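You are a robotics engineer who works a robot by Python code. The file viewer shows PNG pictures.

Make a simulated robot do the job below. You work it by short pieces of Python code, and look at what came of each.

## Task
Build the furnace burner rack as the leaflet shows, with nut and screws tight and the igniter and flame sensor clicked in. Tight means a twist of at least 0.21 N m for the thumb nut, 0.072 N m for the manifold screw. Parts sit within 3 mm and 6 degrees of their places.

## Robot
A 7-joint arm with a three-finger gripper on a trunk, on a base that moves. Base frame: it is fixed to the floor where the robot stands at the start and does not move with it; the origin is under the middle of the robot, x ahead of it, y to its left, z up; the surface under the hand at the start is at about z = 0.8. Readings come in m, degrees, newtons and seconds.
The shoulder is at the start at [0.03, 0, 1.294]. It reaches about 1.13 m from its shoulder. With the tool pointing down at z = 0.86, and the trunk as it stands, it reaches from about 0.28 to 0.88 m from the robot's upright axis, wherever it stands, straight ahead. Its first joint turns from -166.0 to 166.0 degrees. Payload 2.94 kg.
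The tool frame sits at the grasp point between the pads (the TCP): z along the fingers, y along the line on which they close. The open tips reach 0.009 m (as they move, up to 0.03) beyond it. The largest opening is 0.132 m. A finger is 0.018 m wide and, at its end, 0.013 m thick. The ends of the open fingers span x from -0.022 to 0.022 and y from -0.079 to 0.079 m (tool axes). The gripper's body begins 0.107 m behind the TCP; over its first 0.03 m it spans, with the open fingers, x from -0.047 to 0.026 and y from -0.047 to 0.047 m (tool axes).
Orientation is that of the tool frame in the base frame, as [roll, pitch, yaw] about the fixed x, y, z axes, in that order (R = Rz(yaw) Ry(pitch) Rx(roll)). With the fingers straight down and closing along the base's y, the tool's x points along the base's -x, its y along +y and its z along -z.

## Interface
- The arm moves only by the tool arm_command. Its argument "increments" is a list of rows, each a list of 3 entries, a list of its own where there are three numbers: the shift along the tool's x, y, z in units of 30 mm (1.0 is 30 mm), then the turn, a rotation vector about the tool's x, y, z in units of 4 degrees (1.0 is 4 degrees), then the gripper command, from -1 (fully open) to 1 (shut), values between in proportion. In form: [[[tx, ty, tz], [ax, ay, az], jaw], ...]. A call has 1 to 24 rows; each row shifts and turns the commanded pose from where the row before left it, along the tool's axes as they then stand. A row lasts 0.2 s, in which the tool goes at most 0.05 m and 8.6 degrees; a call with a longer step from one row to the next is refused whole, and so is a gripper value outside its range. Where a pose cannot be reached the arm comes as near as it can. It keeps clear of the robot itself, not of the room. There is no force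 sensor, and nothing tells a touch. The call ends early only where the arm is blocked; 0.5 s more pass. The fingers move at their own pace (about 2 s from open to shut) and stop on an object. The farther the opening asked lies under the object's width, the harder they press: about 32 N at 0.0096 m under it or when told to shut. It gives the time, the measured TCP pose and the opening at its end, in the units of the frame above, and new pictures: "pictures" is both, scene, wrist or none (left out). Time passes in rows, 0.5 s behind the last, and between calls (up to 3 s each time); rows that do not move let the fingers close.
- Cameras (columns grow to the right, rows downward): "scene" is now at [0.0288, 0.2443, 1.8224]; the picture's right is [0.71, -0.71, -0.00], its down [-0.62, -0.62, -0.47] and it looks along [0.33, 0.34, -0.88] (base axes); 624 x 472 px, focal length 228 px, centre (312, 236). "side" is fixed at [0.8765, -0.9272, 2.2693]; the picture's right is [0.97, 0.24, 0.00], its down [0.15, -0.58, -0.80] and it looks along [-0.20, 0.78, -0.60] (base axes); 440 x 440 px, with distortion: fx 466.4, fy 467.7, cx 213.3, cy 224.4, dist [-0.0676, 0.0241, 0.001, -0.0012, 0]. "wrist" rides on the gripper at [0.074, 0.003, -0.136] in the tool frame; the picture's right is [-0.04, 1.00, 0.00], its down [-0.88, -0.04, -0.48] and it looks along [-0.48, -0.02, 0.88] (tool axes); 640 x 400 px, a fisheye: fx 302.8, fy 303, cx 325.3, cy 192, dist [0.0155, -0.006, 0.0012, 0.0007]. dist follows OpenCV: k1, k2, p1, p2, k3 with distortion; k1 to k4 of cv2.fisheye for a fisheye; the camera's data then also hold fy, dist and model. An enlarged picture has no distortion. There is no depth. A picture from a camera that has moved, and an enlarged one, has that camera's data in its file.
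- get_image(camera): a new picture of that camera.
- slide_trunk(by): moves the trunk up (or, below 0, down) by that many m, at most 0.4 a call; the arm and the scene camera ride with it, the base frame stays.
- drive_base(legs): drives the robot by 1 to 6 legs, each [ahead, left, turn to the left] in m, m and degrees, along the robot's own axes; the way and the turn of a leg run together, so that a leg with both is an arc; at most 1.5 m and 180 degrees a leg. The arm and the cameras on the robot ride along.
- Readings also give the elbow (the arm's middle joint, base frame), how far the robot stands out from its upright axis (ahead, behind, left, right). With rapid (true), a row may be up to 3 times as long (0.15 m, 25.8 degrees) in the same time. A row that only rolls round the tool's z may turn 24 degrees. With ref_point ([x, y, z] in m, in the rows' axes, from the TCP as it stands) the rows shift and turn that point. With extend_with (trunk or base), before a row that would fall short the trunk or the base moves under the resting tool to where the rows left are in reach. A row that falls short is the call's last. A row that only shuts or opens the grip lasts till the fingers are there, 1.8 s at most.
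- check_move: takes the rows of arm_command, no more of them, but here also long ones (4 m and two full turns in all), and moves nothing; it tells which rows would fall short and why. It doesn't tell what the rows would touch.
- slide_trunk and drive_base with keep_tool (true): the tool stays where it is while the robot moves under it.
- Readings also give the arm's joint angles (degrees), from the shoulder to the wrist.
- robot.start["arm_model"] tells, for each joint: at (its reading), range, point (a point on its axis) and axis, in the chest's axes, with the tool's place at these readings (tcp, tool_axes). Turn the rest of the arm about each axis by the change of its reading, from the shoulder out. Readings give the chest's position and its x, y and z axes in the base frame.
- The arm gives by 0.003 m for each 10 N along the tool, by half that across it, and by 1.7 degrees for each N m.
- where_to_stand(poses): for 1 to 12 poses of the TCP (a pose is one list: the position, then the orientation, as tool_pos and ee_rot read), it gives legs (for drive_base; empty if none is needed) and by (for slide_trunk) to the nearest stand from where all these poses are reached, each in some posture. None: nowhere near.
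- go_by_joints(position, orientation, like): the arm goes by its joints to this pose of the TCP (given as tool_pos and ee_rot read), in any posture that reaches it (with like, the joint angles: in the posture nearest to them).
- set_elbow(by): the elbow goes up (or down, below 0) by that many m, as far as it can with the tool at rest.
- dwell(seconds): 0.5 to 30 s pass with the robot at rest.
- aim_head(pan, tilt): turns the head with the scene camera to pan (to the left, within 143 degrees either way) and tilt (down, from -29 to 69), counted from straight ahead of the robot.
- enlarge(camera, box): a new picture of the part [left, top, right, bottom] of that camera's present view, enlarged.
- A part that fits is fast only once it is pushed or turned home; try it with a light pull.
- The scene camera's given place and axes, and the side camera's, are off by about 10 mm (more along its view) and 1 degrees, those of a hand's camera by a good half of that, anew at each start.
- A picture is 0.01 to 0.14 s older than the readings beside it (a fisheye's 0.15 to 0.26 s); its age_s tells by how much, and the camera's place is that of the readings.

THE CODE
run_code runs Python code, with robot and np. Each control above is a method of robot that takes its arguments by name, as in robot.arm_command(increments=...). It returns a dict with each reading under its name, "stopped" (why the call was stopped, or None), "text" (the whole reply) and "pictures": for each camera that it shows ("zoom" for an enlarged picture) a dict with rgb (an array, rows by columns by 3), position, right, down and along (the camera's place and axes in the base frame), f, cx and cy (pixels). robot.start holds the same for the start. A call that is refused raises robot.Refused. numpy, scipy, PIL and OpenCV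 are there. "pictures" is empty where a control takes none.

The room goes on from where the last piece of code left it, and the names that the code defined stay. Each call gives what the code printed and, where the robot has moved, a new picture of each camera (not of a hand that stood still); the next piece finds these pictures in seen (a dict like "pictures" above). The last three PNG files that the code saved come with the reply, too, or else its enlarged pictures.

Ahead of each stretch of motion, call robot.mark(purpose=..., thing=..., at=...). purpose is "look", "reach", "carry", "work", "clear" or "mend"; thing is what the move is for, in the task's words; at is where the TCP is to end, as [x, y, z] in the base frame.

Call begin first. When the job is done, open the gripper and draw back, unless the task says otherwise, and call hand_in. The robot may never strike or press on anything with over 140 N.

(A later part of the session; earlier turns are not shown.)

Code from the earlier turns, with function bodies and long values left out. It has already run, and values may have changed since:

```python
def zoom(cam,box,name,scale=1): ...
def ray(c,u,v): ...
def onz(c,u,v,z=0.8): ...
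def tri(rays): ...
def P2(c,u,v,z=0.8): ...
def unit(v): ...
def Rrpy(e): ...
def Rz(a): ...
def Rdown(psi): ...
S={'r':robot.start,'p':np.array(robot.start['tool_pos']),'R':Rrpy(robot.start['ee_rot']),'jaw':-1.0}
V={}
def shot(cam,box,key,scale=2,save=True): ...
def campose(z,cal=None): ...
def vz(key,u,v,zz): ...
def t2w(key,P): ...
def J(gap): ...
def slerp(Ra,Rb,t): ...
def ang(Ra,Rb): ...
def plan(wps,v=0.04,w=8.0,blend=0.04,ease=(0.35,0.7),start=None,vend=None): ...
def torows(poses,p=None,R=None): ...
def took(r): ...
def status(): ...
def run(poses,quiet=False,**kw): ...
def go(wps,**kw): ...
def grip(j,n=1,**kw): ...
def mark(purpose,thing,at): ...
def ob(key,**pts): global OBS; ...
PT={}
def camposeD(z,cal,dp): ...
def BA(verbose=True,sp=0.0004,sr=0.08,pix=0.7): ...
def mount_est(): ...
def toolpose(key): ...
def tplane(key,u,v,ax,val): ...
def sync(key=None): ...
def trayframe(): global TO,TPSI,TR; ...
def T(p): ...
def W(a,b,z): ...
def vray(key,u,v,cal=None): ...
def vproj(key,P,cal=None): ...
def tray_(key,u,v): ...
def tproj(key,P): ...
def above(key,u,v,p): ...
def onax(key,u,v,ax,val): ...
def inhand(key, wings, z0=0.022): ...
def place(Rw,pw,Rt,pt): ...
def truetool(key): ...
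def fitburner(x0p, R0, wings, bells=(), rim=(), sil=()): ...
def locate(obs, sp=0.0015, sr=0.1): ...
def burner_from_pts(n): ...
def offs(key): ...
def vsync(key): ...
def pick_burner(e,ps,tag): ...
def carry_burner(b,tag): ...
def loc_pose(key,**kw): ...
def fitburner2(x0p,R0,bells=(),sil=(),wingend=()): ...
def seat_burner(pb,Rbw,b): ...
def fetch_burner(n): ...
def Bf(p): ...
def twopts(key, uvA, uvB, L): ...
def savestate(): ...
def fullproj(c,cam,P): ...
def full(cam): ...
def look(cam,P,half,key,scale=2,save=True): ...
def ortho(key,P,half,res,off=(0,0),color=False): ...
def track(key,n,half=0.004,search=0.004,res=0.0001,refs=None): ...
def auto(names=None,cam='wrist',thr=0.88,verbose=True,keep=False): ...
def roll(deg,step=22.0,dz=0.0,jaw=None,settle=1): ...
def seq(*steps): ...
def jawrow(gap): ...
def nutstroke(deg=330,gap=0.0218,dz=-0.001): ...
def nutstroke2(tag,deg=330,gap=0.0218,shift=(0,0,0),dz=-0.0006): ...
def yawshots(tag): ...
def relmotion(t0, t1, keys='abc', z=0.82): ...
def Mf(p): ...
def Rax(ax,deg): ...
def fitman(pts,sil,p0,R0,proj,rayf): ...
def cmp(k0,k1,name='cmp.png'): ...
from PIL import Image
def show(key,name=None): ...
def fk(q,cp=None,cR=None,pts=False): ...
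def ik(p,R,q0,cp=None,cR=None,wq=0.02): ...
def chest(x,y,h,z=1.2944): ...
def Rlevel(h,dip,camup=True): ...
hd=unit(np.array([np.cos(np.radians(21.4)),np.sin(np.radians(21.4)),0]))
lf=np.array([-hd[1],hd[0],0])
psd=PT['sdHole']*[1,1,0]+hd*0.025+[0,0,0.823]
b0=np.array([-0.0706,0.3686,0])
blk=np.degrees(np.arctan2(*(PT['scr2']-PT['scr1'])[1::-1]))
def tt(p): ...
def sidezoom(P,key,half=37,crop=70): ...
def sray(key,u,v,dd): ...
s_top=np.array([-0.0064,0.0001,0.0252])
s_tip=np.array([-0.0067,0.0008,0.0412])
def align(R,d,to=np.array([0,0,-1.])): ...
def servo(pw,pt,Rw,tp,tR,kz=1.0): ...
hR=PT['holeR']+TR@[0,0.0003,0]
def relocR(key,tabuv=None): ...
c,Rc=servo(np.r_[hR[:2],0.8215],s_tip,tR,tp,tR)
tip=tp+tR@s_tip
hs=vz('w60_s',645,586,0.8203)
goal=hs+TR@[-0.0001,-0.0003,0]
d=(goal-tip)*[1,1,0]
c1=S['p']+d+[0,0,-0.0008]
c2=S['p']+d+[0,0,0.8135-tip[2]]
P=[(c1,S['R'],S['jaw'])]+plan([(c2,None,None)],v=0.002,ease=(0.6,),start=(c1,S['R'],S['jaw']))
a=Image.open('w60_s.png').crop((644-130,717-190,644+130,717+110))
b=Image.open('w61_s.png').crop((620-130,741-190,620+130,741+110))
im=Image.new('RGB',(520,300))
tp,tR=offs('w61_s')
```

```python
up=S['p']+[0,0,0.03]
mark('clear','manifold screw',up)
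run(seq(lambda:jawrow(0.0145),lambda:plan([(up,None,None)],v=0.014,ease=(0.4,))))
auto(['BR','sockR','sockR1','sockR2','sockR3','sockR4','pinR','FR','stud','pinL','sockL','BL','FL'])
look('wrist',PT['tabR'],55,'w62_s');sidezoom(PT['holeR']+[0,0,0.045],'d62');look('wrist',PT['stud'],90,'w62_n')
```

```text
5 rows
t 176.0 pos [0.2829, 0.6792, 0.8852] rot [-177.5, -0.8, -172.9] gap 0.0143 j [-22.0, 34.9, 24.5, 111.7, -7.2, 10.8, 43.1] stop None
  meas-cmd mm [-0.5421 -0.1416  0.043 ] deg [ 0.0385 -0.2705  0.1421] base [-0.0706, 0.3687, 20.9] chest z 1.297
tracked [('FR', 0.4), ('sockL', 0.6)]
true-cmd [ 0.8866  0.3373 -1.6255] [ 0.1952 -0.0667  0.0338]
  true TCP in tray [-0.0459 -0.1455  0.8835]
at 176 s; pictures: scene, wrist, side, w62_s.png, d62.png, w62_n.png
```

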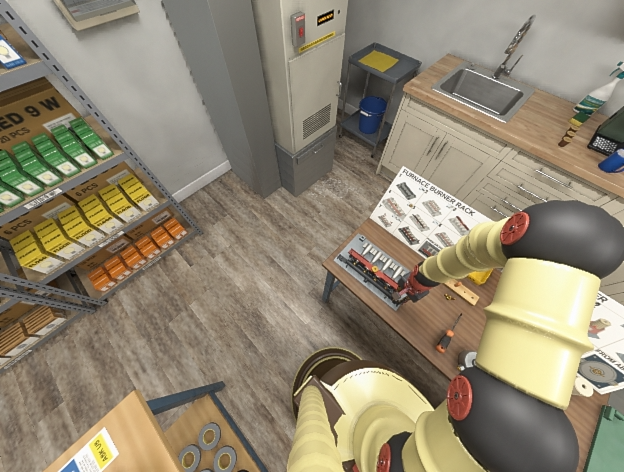

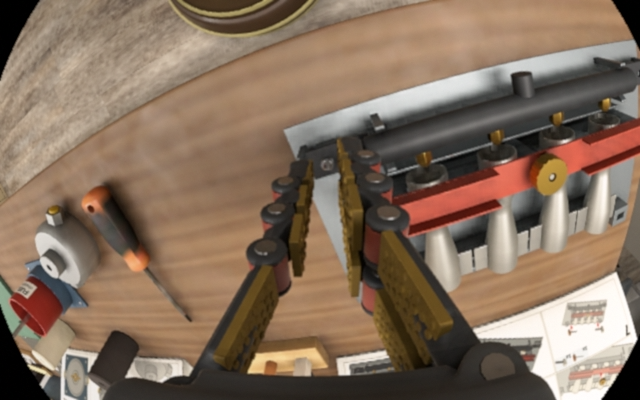

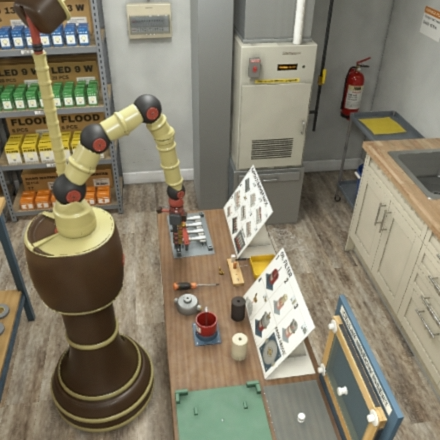

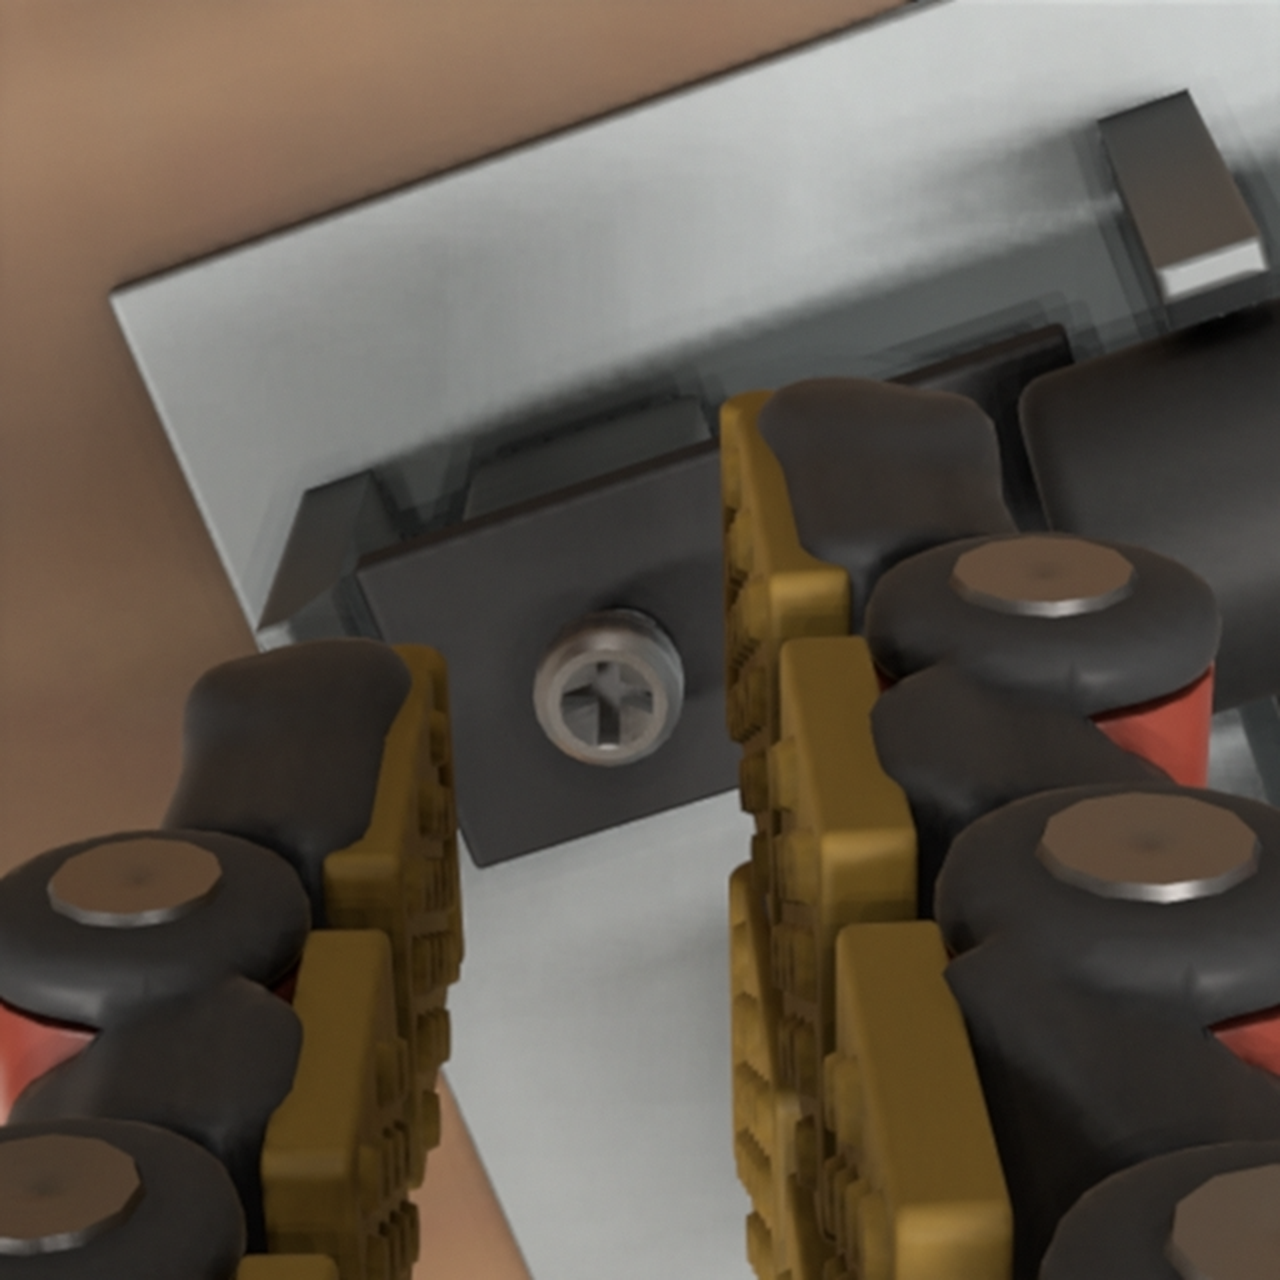

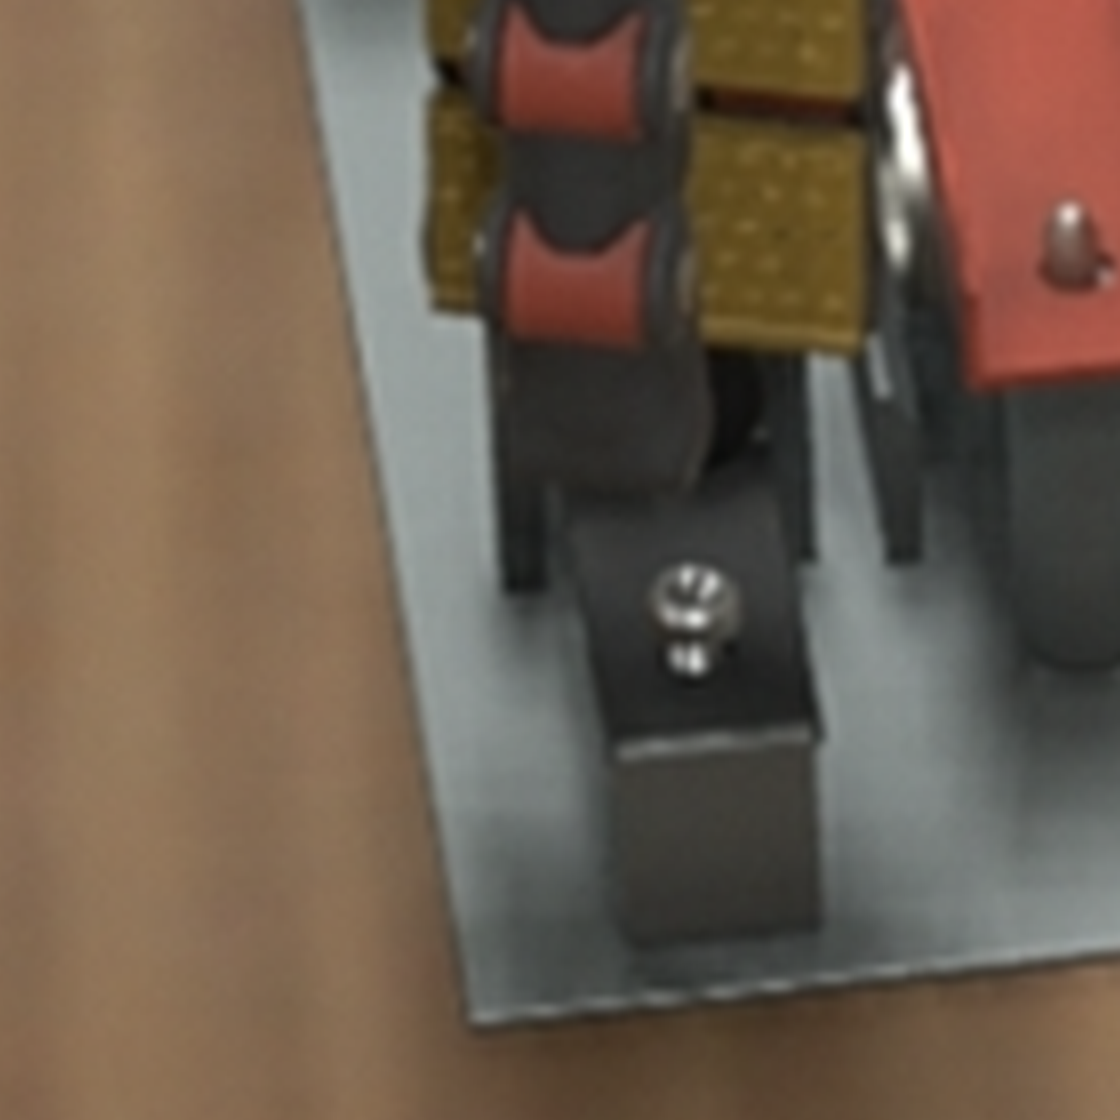

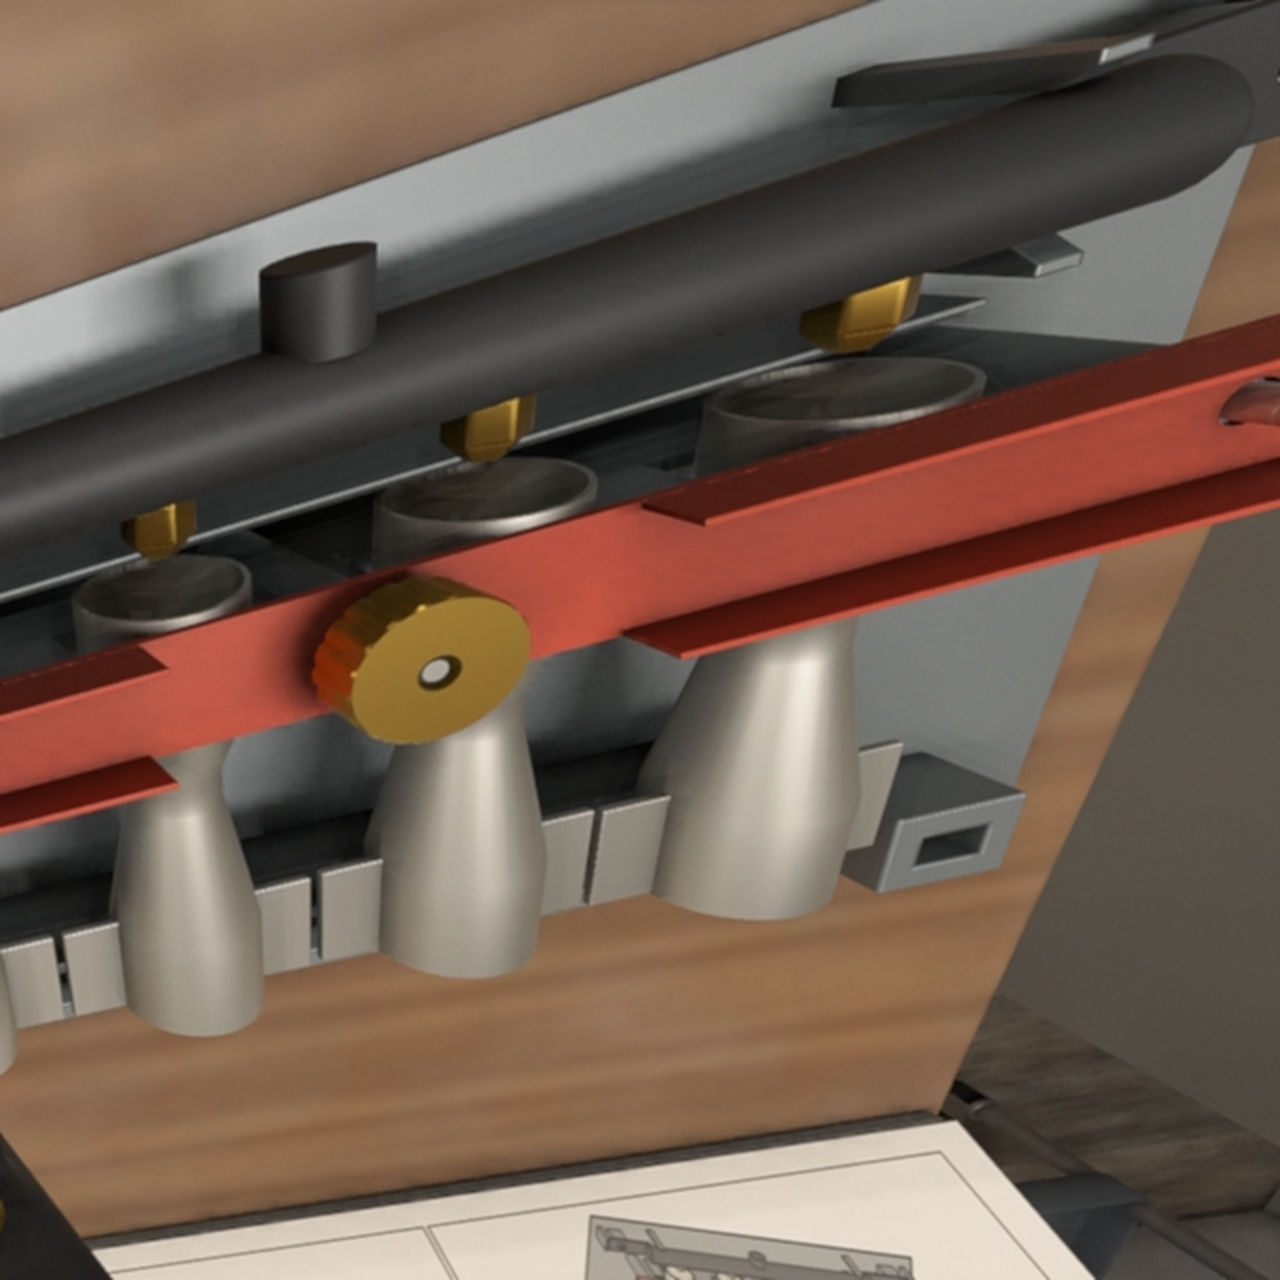

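```python
locate([('w62_n','stud',436,671),('w62_n','sockL',951,845),('w62_s','FR',109,292)])
print('screw R top',T(above('w62_s',607,705,PT['holeR'])))
print('oil leaflet corner',vz('s52',930,713,0.797),'bench foot',[onz(*ray(seen['scene'],u,v),0) if False else None for u,v in [(223,385)]])
Rs2=Rdown(blk+90)
hov=PT['scr2']*[1,1,0]+Rs2@[0.0066,0,0]+[0,0,0.860]
P=plan([(np.r_[S['p'][:2],0.908],None,None),(np.r_[hov[:2],0.895],Rs2,J(0.0145)),(hov,Rs2,None)],v=0.036,blend=0.02,ease=(0.3,0.65))
print([np.round(p[0],3).tolist() for p in P])
mark('reach','manifold screw',hov-[0,0,0.013])
run(P+[P[-1]]*3)
auto(['wing','sdHole','sdTip','headHole','FR','BR','sockR','pinR','stud'])
look('wrist',PT['scr2'],55,'w63_s');look('scene',PT['scr2'],52,'s63');look('wrist',PT['wing'],110,'w63_b')
```

```text
locate [ 0.8143  1.3208 -0.7219] [-0.017  -0.0476  0.1076] resid [ 0.1 -1.1 -0.1  0.1  0.   0.4]
screw R top [-0.0419 -0.1478  0.83  ]
oil leaflet corner [0.6539 0.4802 0.797 ] bench foot [None]
[[0.283, 0.679, 0.896], [0.299, 0.673, 0.907], [0.332, 0.661, 0.906], [0.364, 0.648, 0.905], [0.397, 0.635, 0.903], [0.43, 0.623, 0.902], [0.463, 0.61, 0.901], [0.496, 0.598, 0.899], [0.528, 0.585, 0.898], [0.561, 0.572, 0.897], [0.593, 0.56, 0.892], [0.599, 0.558, 0.871], [0.599, 0.558, 0.86]]
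16 rows
t 179.9 pos [0.6, 0.5586, 0.8614] rot [180.0, 0.0, -157.3] gap 0.0143 j [5.9, 55.7, 13.4, 79.4, 0.3, 31.1, -7.7] stop None
  meas-cmd mm [1.0834 0.8628 1.4   ] deg [ 0.     0.    -0.088] base [-0.0706, 0.3686, 20.9] chest z 1.2959
tracked [('sdTip', 0.4), ('BR', 0.5)]
true-cmd [ 0.4853  0.5305 -0.5777] [ 0.1851 -0.0419 -0.0558]
  true TCP in tray [ 0.1884 -0.3887  0.8594]
at 180 s; pictures: scene, wrist, side, w63_s.png, s63.png, w63_b.png
```

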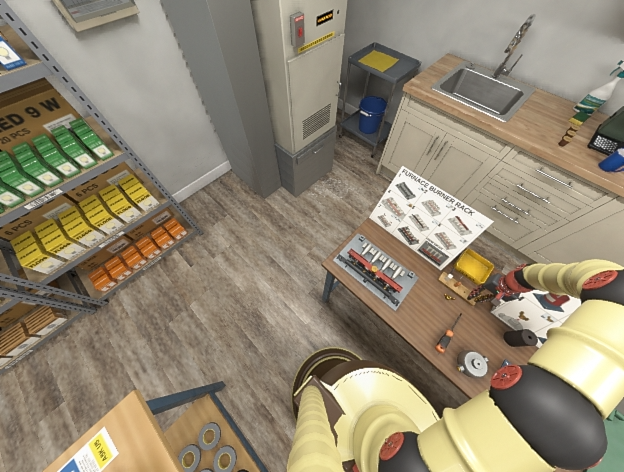

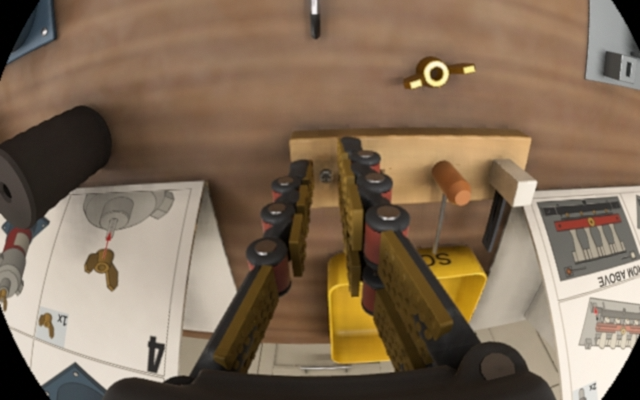

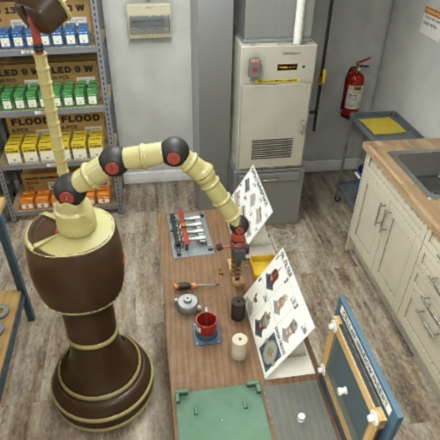

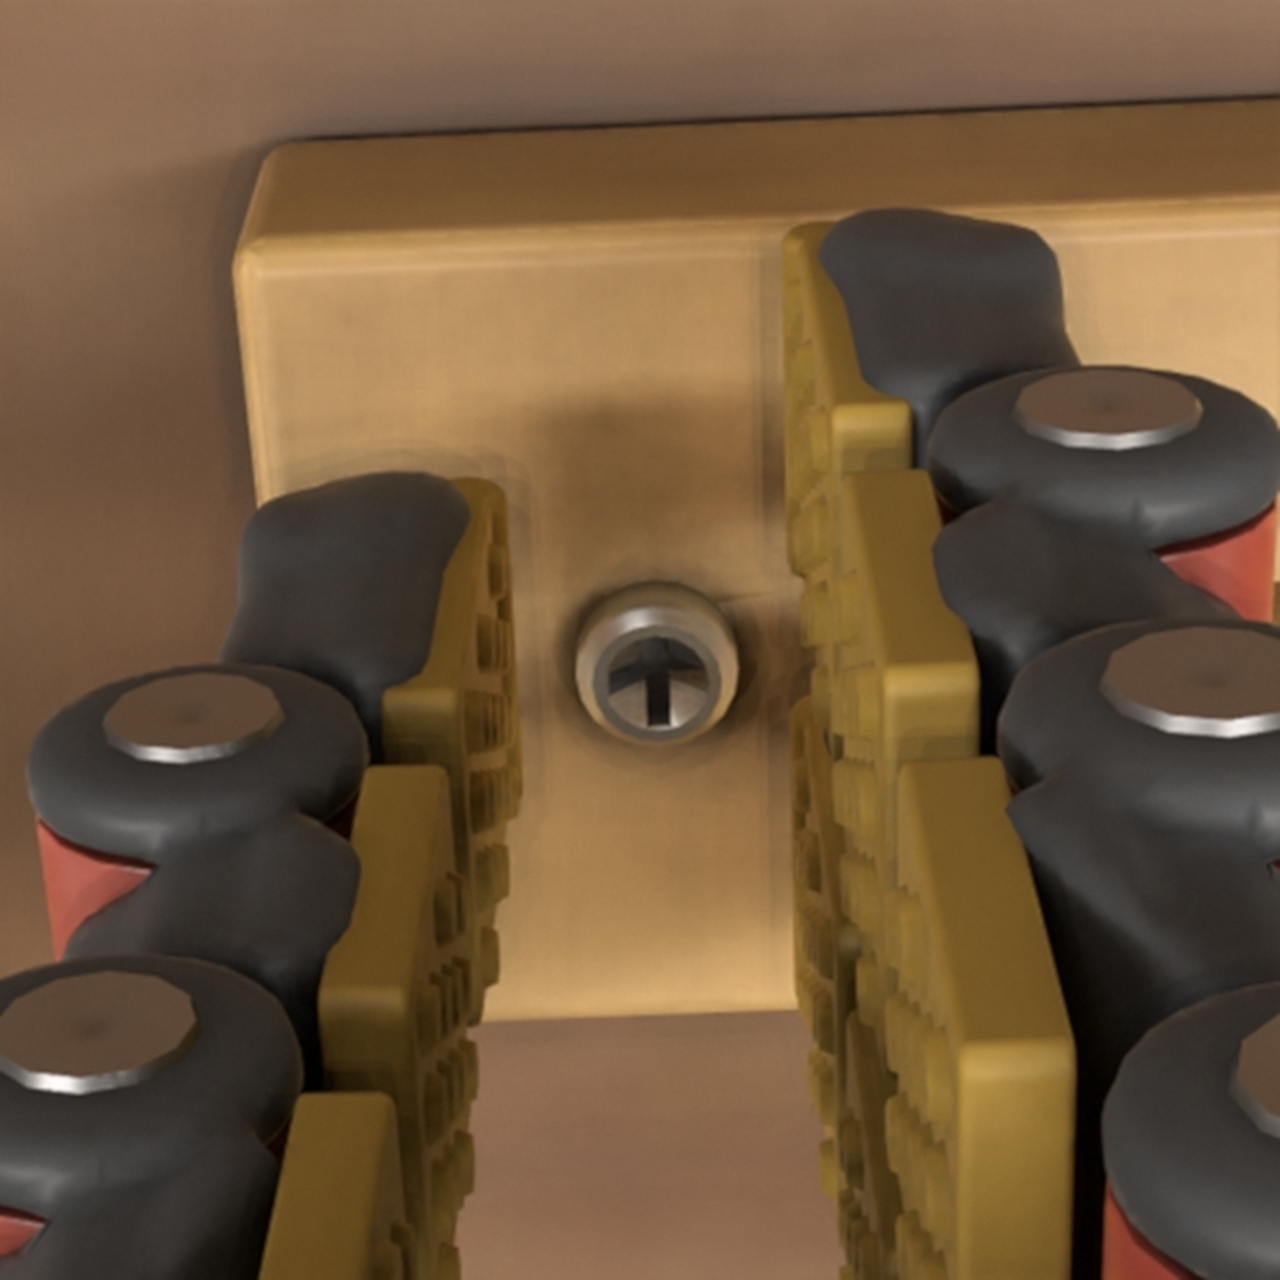

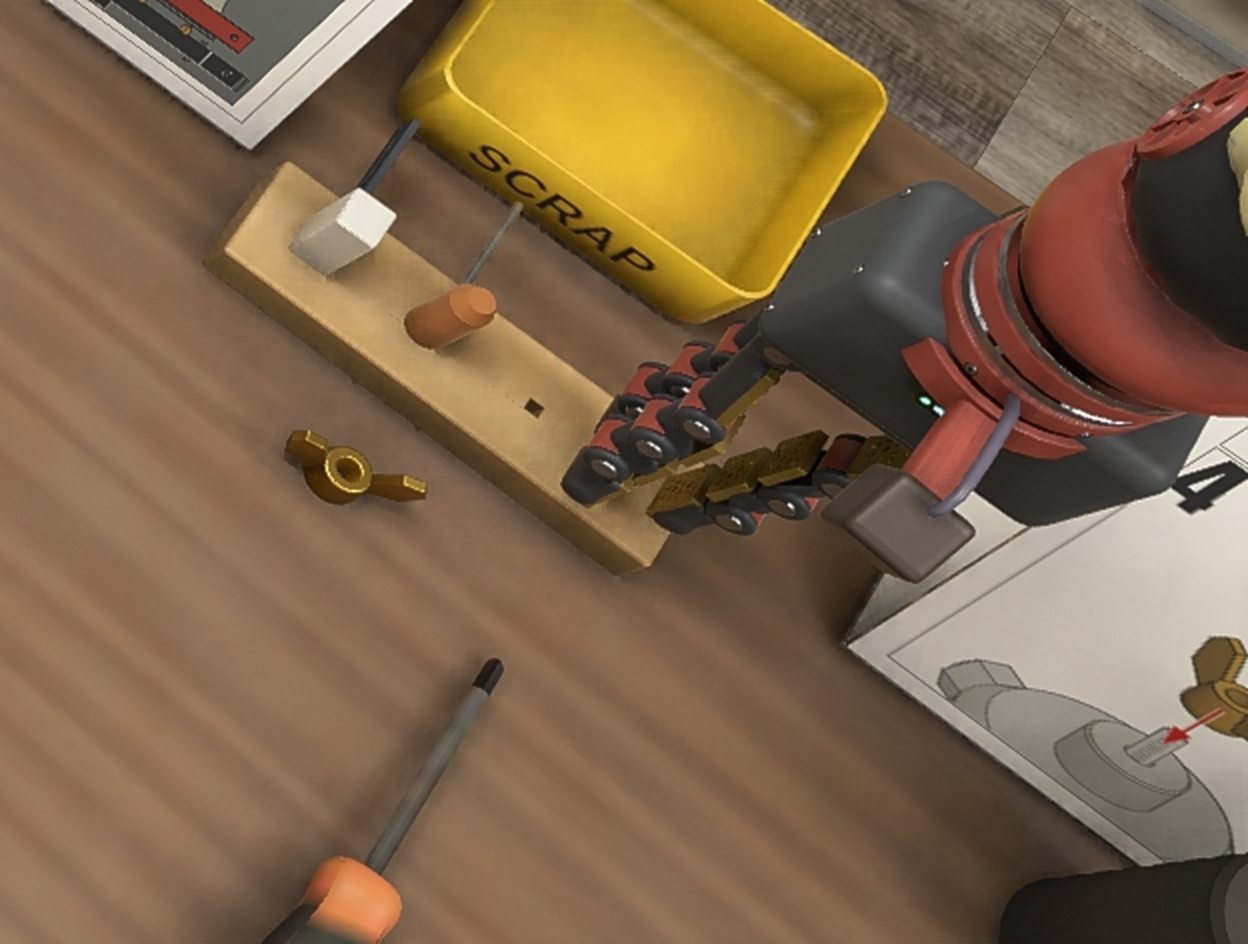

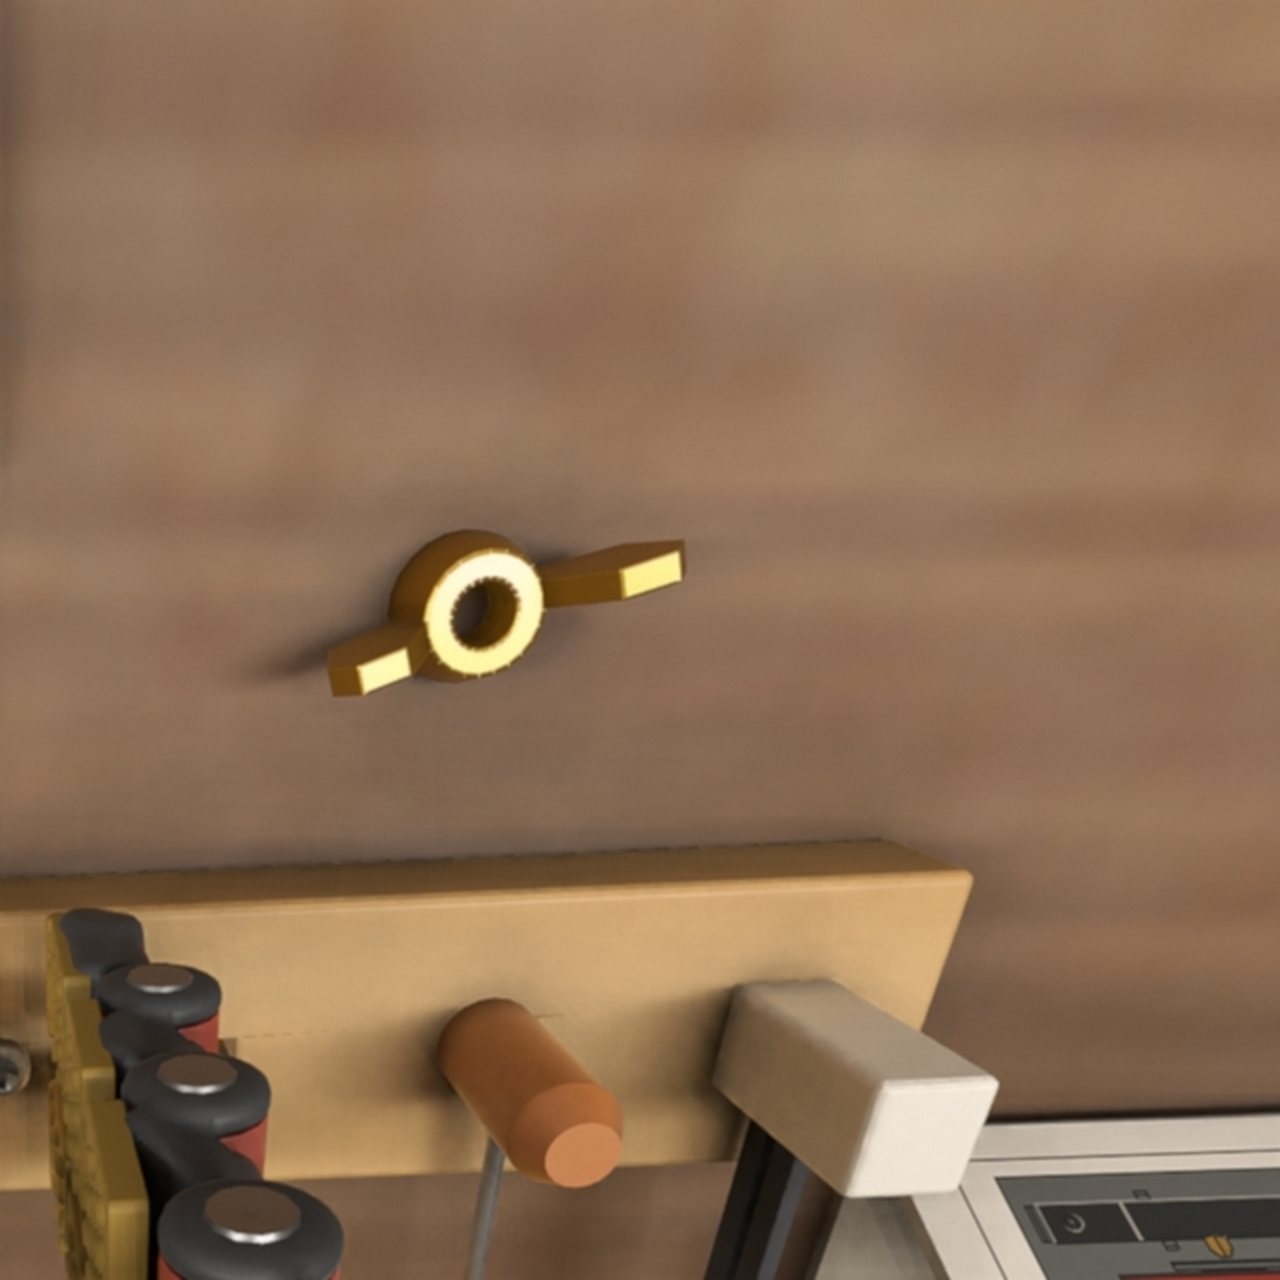

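```python
ob('w63_b',wing=(485,612))
ks=[k for k in V if k.startswith('w%d_'%S['id']) and V[k].get('auto')];print(ks)
auto(['wing','sdTip','BR','sockR','sockR1','sockR2'],thr=0.85)
tp,tR=S['true']
sc=vz('w63_s',657,683,0.8214);print('screw',sc,sc-PT['scr2'],tt(sc))
c,Rc=servo(np.r_[sc[:2],0.8214],np.array([-0.0066,0.0001,0.0245]),tR,tp,tR,kz=0)
print((c-S['p'])*1e3,c)
P=plan([(c+[0,0,0.004],None,None),(c,None,J(0.013))],v=0.005,blend=0.002,ease=(0.5,))
run(P+[P[-1]]*3)
auto(['wing','sdTip','BR','sockR','sockR1','sockR2'],thr=0.85);tp,tR=S['true'];print(tt(sc))
look('wrist',PT['scr2'],55,'w64_s');
```

```text
['w66_sdTip', 'w66_BR']
tracked [('wing', 0.9), ('sdTip', 0.6), ('BR', 1.4), ('sockR1', 1.1)]
true-cmd [ 0.6286  0.3852 -0.6694] [ 0.201  -0.026  -0.1021]
  true TCP in tray [ 0.1885 -0.3889  0.8593]
screw [0.6062 0.5613 0.8214] [0.0012 0.001  0.    ] [-0.0073  0.0002  0.0379]
[  0.5812   0.4414 -14.1122] [0.5995 0.5582 0.8459]
7 rows
t 181.6 pos [0.5984, 0.5592, 0.8486] rot [180.0, -0.1, -157.3] gap 0.0119 j [5.9, 57.1, 13.6, 78.3, 0.2, 30.7, -7.6] stop None
  meas-cmd mm [-1.0978  1.0214  2.7122] deg [-0.0387  0.0922 -0.088 ] base [-0.0706, 0.3686, 20.9] chest z 1.2956
tracked [('wing', 1.2), ('sdTip', 0.7), ('BR', 0.7)]
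true-cmd [0.3228 1.2232 1.5879] [ 0.0425  0.1066 -0.0392]
  true TCP in tray [ 0.1893 -0.3878  0.8475]
[-0.0066 -0.0008  0.0261]
at 182 s; pictures: scene, wrist, side, w64_s.png
```

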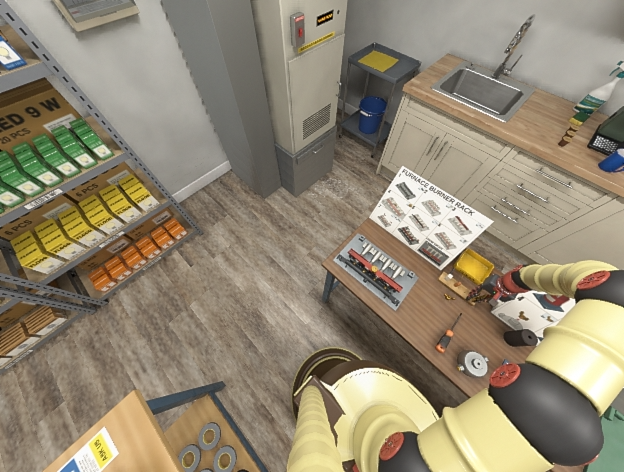

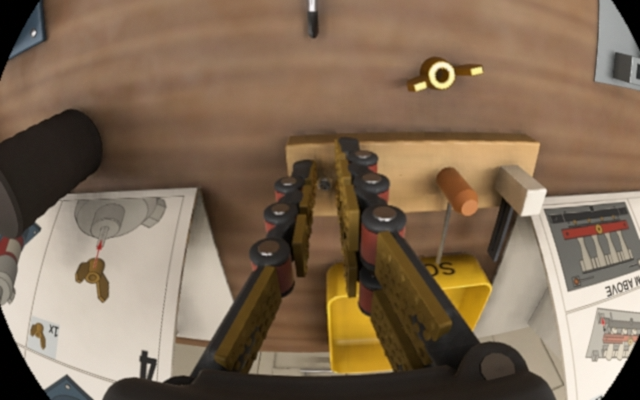

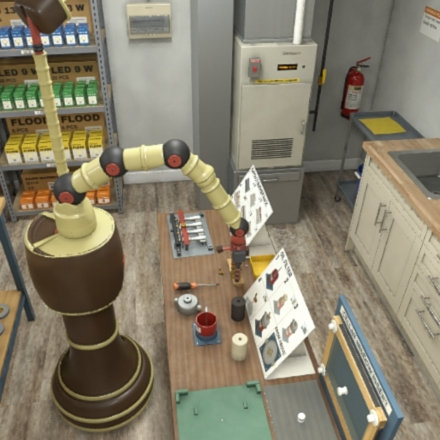

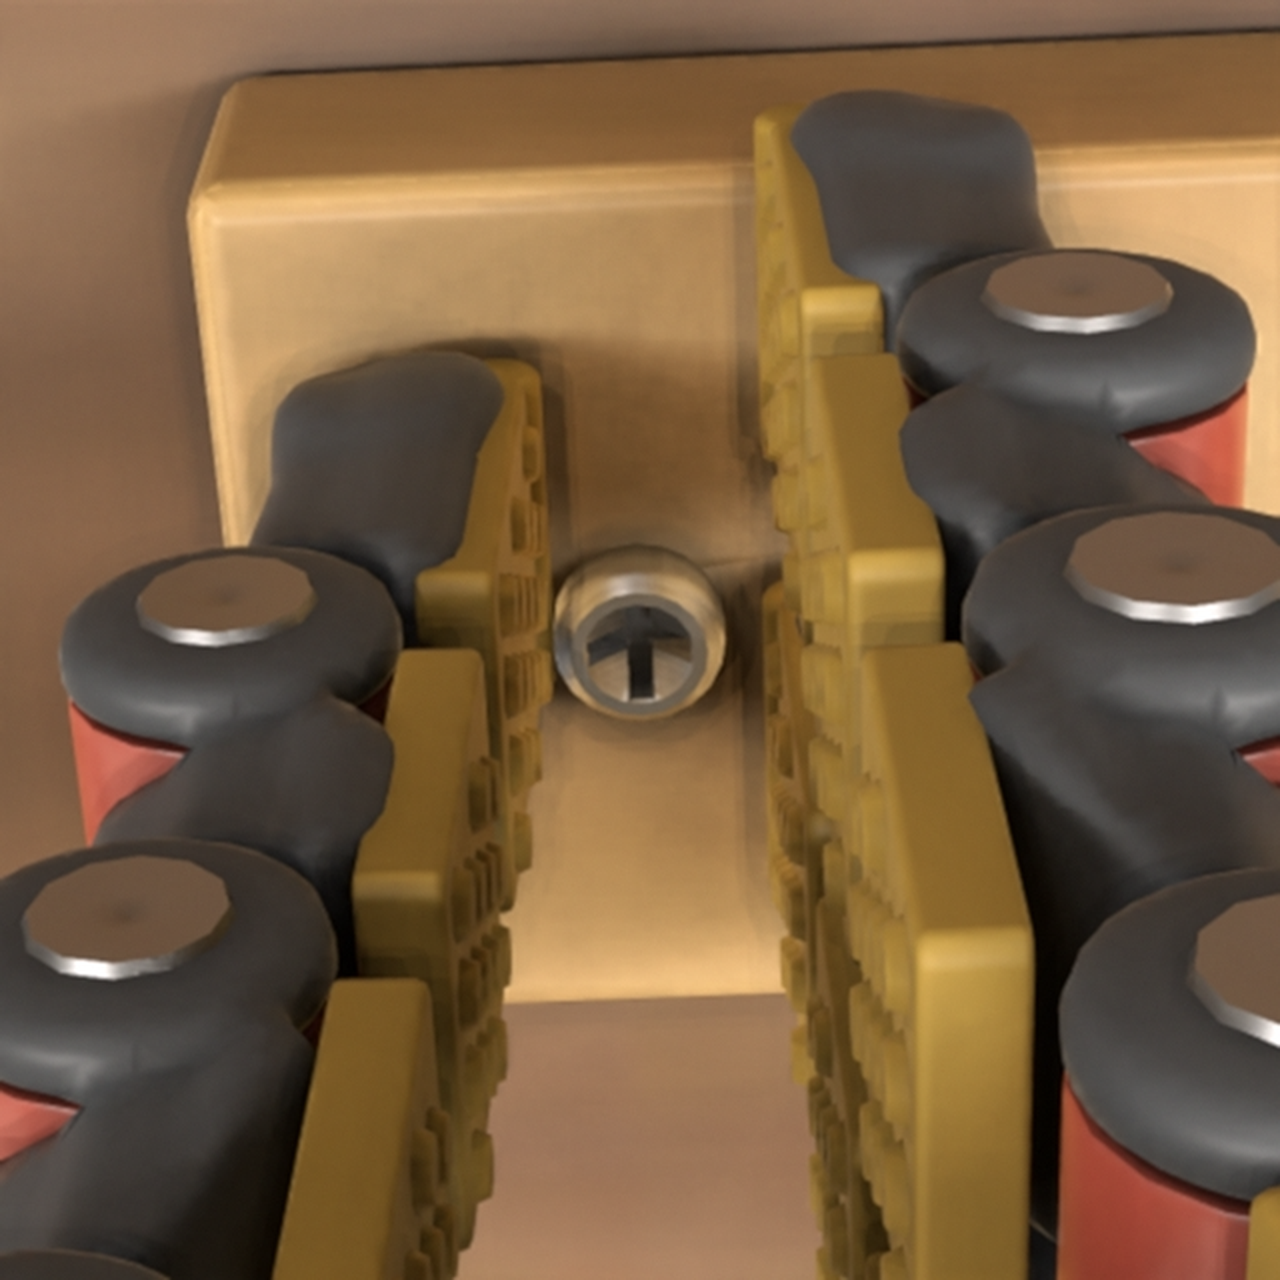

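```python
c3=S['p']+S['R']@[0,-0.0007,0.0004]
run([(c3,S['R'],J(0.0055))]*5)
mark('carry','manifold screw',PT['holeL']+[0,0,0.04])
c=S['p'].copy()
run([(c+[0,0,dz],S['R'],S['jaw']) for dz in (0.002,0.0055,0.0085)])
look('wrist',S['p']+S['R']@[-0.0065,0,0.028],55,'w65_s');sidezoom(PT['scr2']+[0,0,0.045],'d65')
```

```text
5 rows
t 183.2 pos [0.5997, 0.5583, 0.8477] rot [-179.9, 0.1, -157.2] gap 0.0089 j [5.9, 57.3, 13.5, 78.1, 0.1, 30.9, -7.6] stop None
  meas-cmd mm [-0.0689  0.7668  2.2122] deg [-0.0534 -0.1309  0.0119] base [-0.0706, 0.3687, 20.9] chest z 1.2957
3 rows
t 184.2 pos [0.5993, 0.5574, 0.8533] rot [-180.0, -0.1, -157.4] gap 0.0089 j [5.9, 56.3, 13.6, 78.8, 0.1, 31.0, -7.6] stop None
  meas-cmd mm [-0.4689 -0.1332 -0.6878] deg [-0.0386  0.0923 -0.188 ] base [-0.0706, 0.3687, 20.9] chest z 1.2963
at 184 s; pictures: scene, wrist, side, w65_s.png, d65.png
```

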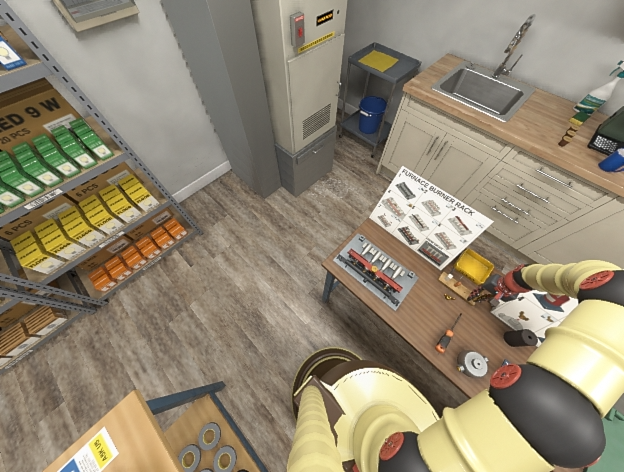

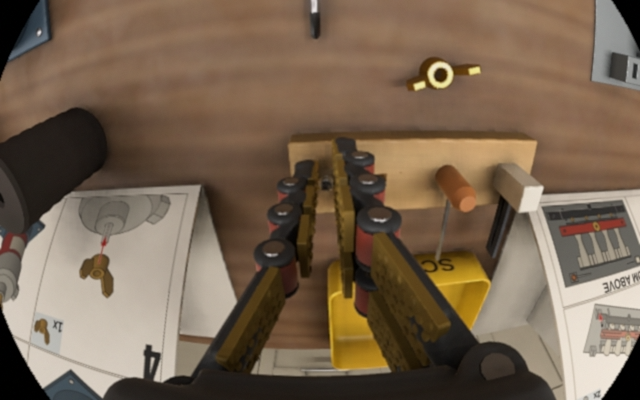

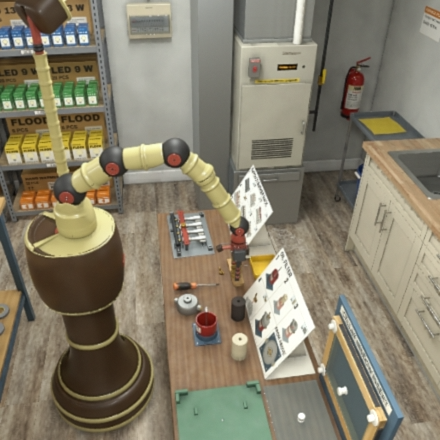

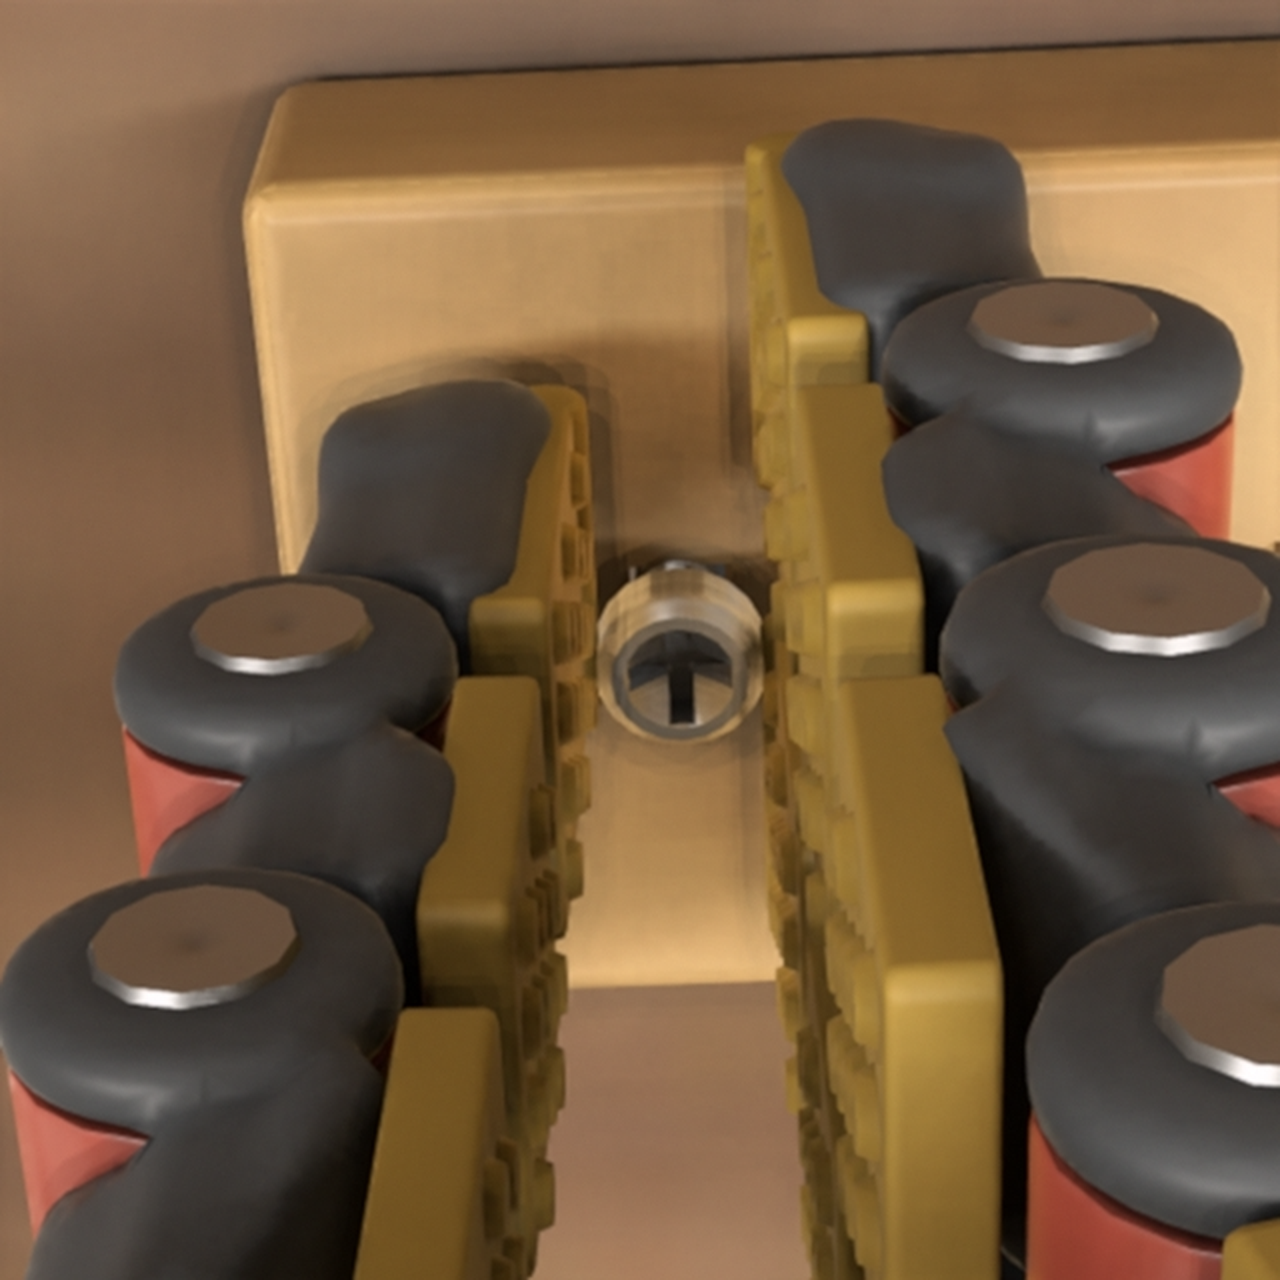

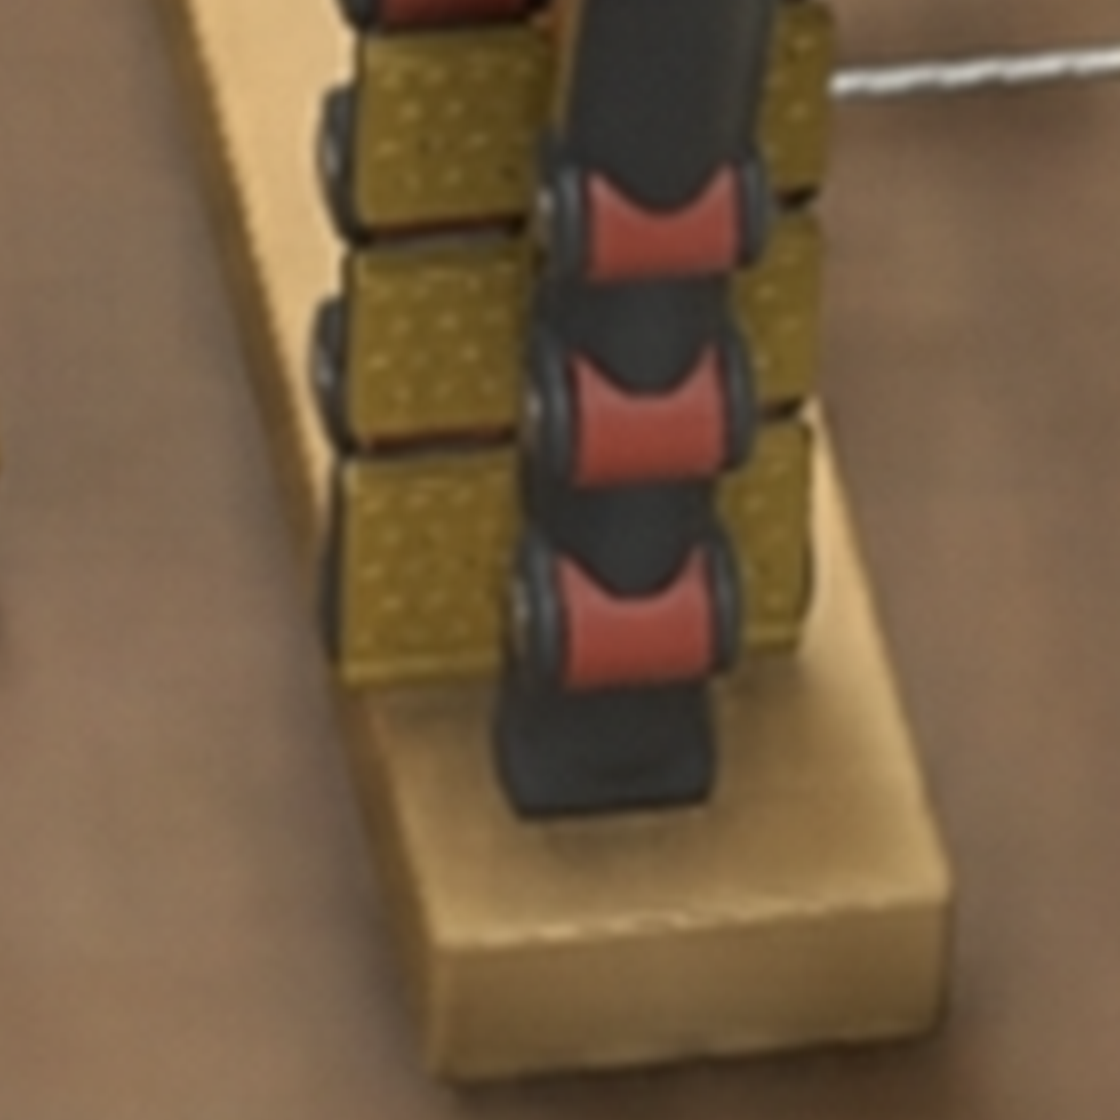

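```python
c=full('scene')
def sfull(u,v,z,c=c):
    d=c['along']+c['right']*(u-c['cx'])/c['f']+c['down']*(v-c['cy'])/c['f'];return c['position']+d*(z-c['position'][2])/d[2]
for nm,uv,z in [('bench foot',(223.5,385),0),('bench top',(138,391.5),0.85),('bench top',(138,391.5),0.75),('table foot',(326,301),0),('shelf',(202,233),0)]:
    p=sfull(*uv,z);print(nm,p,'ahead/left',(p-b0)@hd,(p-b0)@lf)
for da,dl in [(-0.08,0.30),(-0.05,0.30),(-0.05,0.25)]:
    sh=hd*da+lf*dl
    start=(S['p'],S['R'],S['jaw'])
    ps=[(PT['holeL']*[1,1,0]+[0,0,0.9]-sh,Rdown(22),0),(PT['holeR']*[1,1,0]+[0,0,0.95]-sh,Rdown(-60),0),(psd+[0,0,0.12]-sh-hd*0.05,slerp(Rdown(-158.4),Rlevel(21.6,7),0.4),0),(psd+[0,0,0.06]-sh-hd*0.05,Rlevel(21.6,12),0),(psd-sh,Rlevel(21.6,7),0),
        (psd+[0,0,0.12]-sh,Rlevel(21.6,20),0),(PT['holeR']*[1,1,0]+[0,0,1.0]-sh,Rdown(-130),0),(PT['holeL']*[1,1,0]+[0,0,1.0]-sh,Rdown(-60),0),(PT['ign1']*[1,1,0]+[0,0,0.93]-sh,Rdown(22),0),(PT['sensTop']*[1,1,0]+[0,0,0.87]-sh,Rdown(22),0)]
    print(da,dl,robot.check_move(increments=torows(ps))['text'])
```

```text
bench foot [-0.7446  0.7067  0.    ] ahead/left -0.5041530384636376 0.5606734117764438
bench top [-0.7411  0.7645  0.85  ] ahead/left -0.4798285354797602 0.613301522505998
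bench top [-0.804   0.7807  0.75  ] ahead/left -0.5324464321131702 0.651262076235131
table foot [0.1266 0.929  0.    ] ahead/left 0.3880717728305772 0.4498542859553628
shelf [-0.6473  1.9443  0.    ] ahead/left 0.03803243967805019 1.67748736957292
-0.08 0.3 every row is in reach
-0.05 0.3 every row is in reach
-0.05 0.25 every row is in reach
at 184 s; pictures: scene, wrist, side
```

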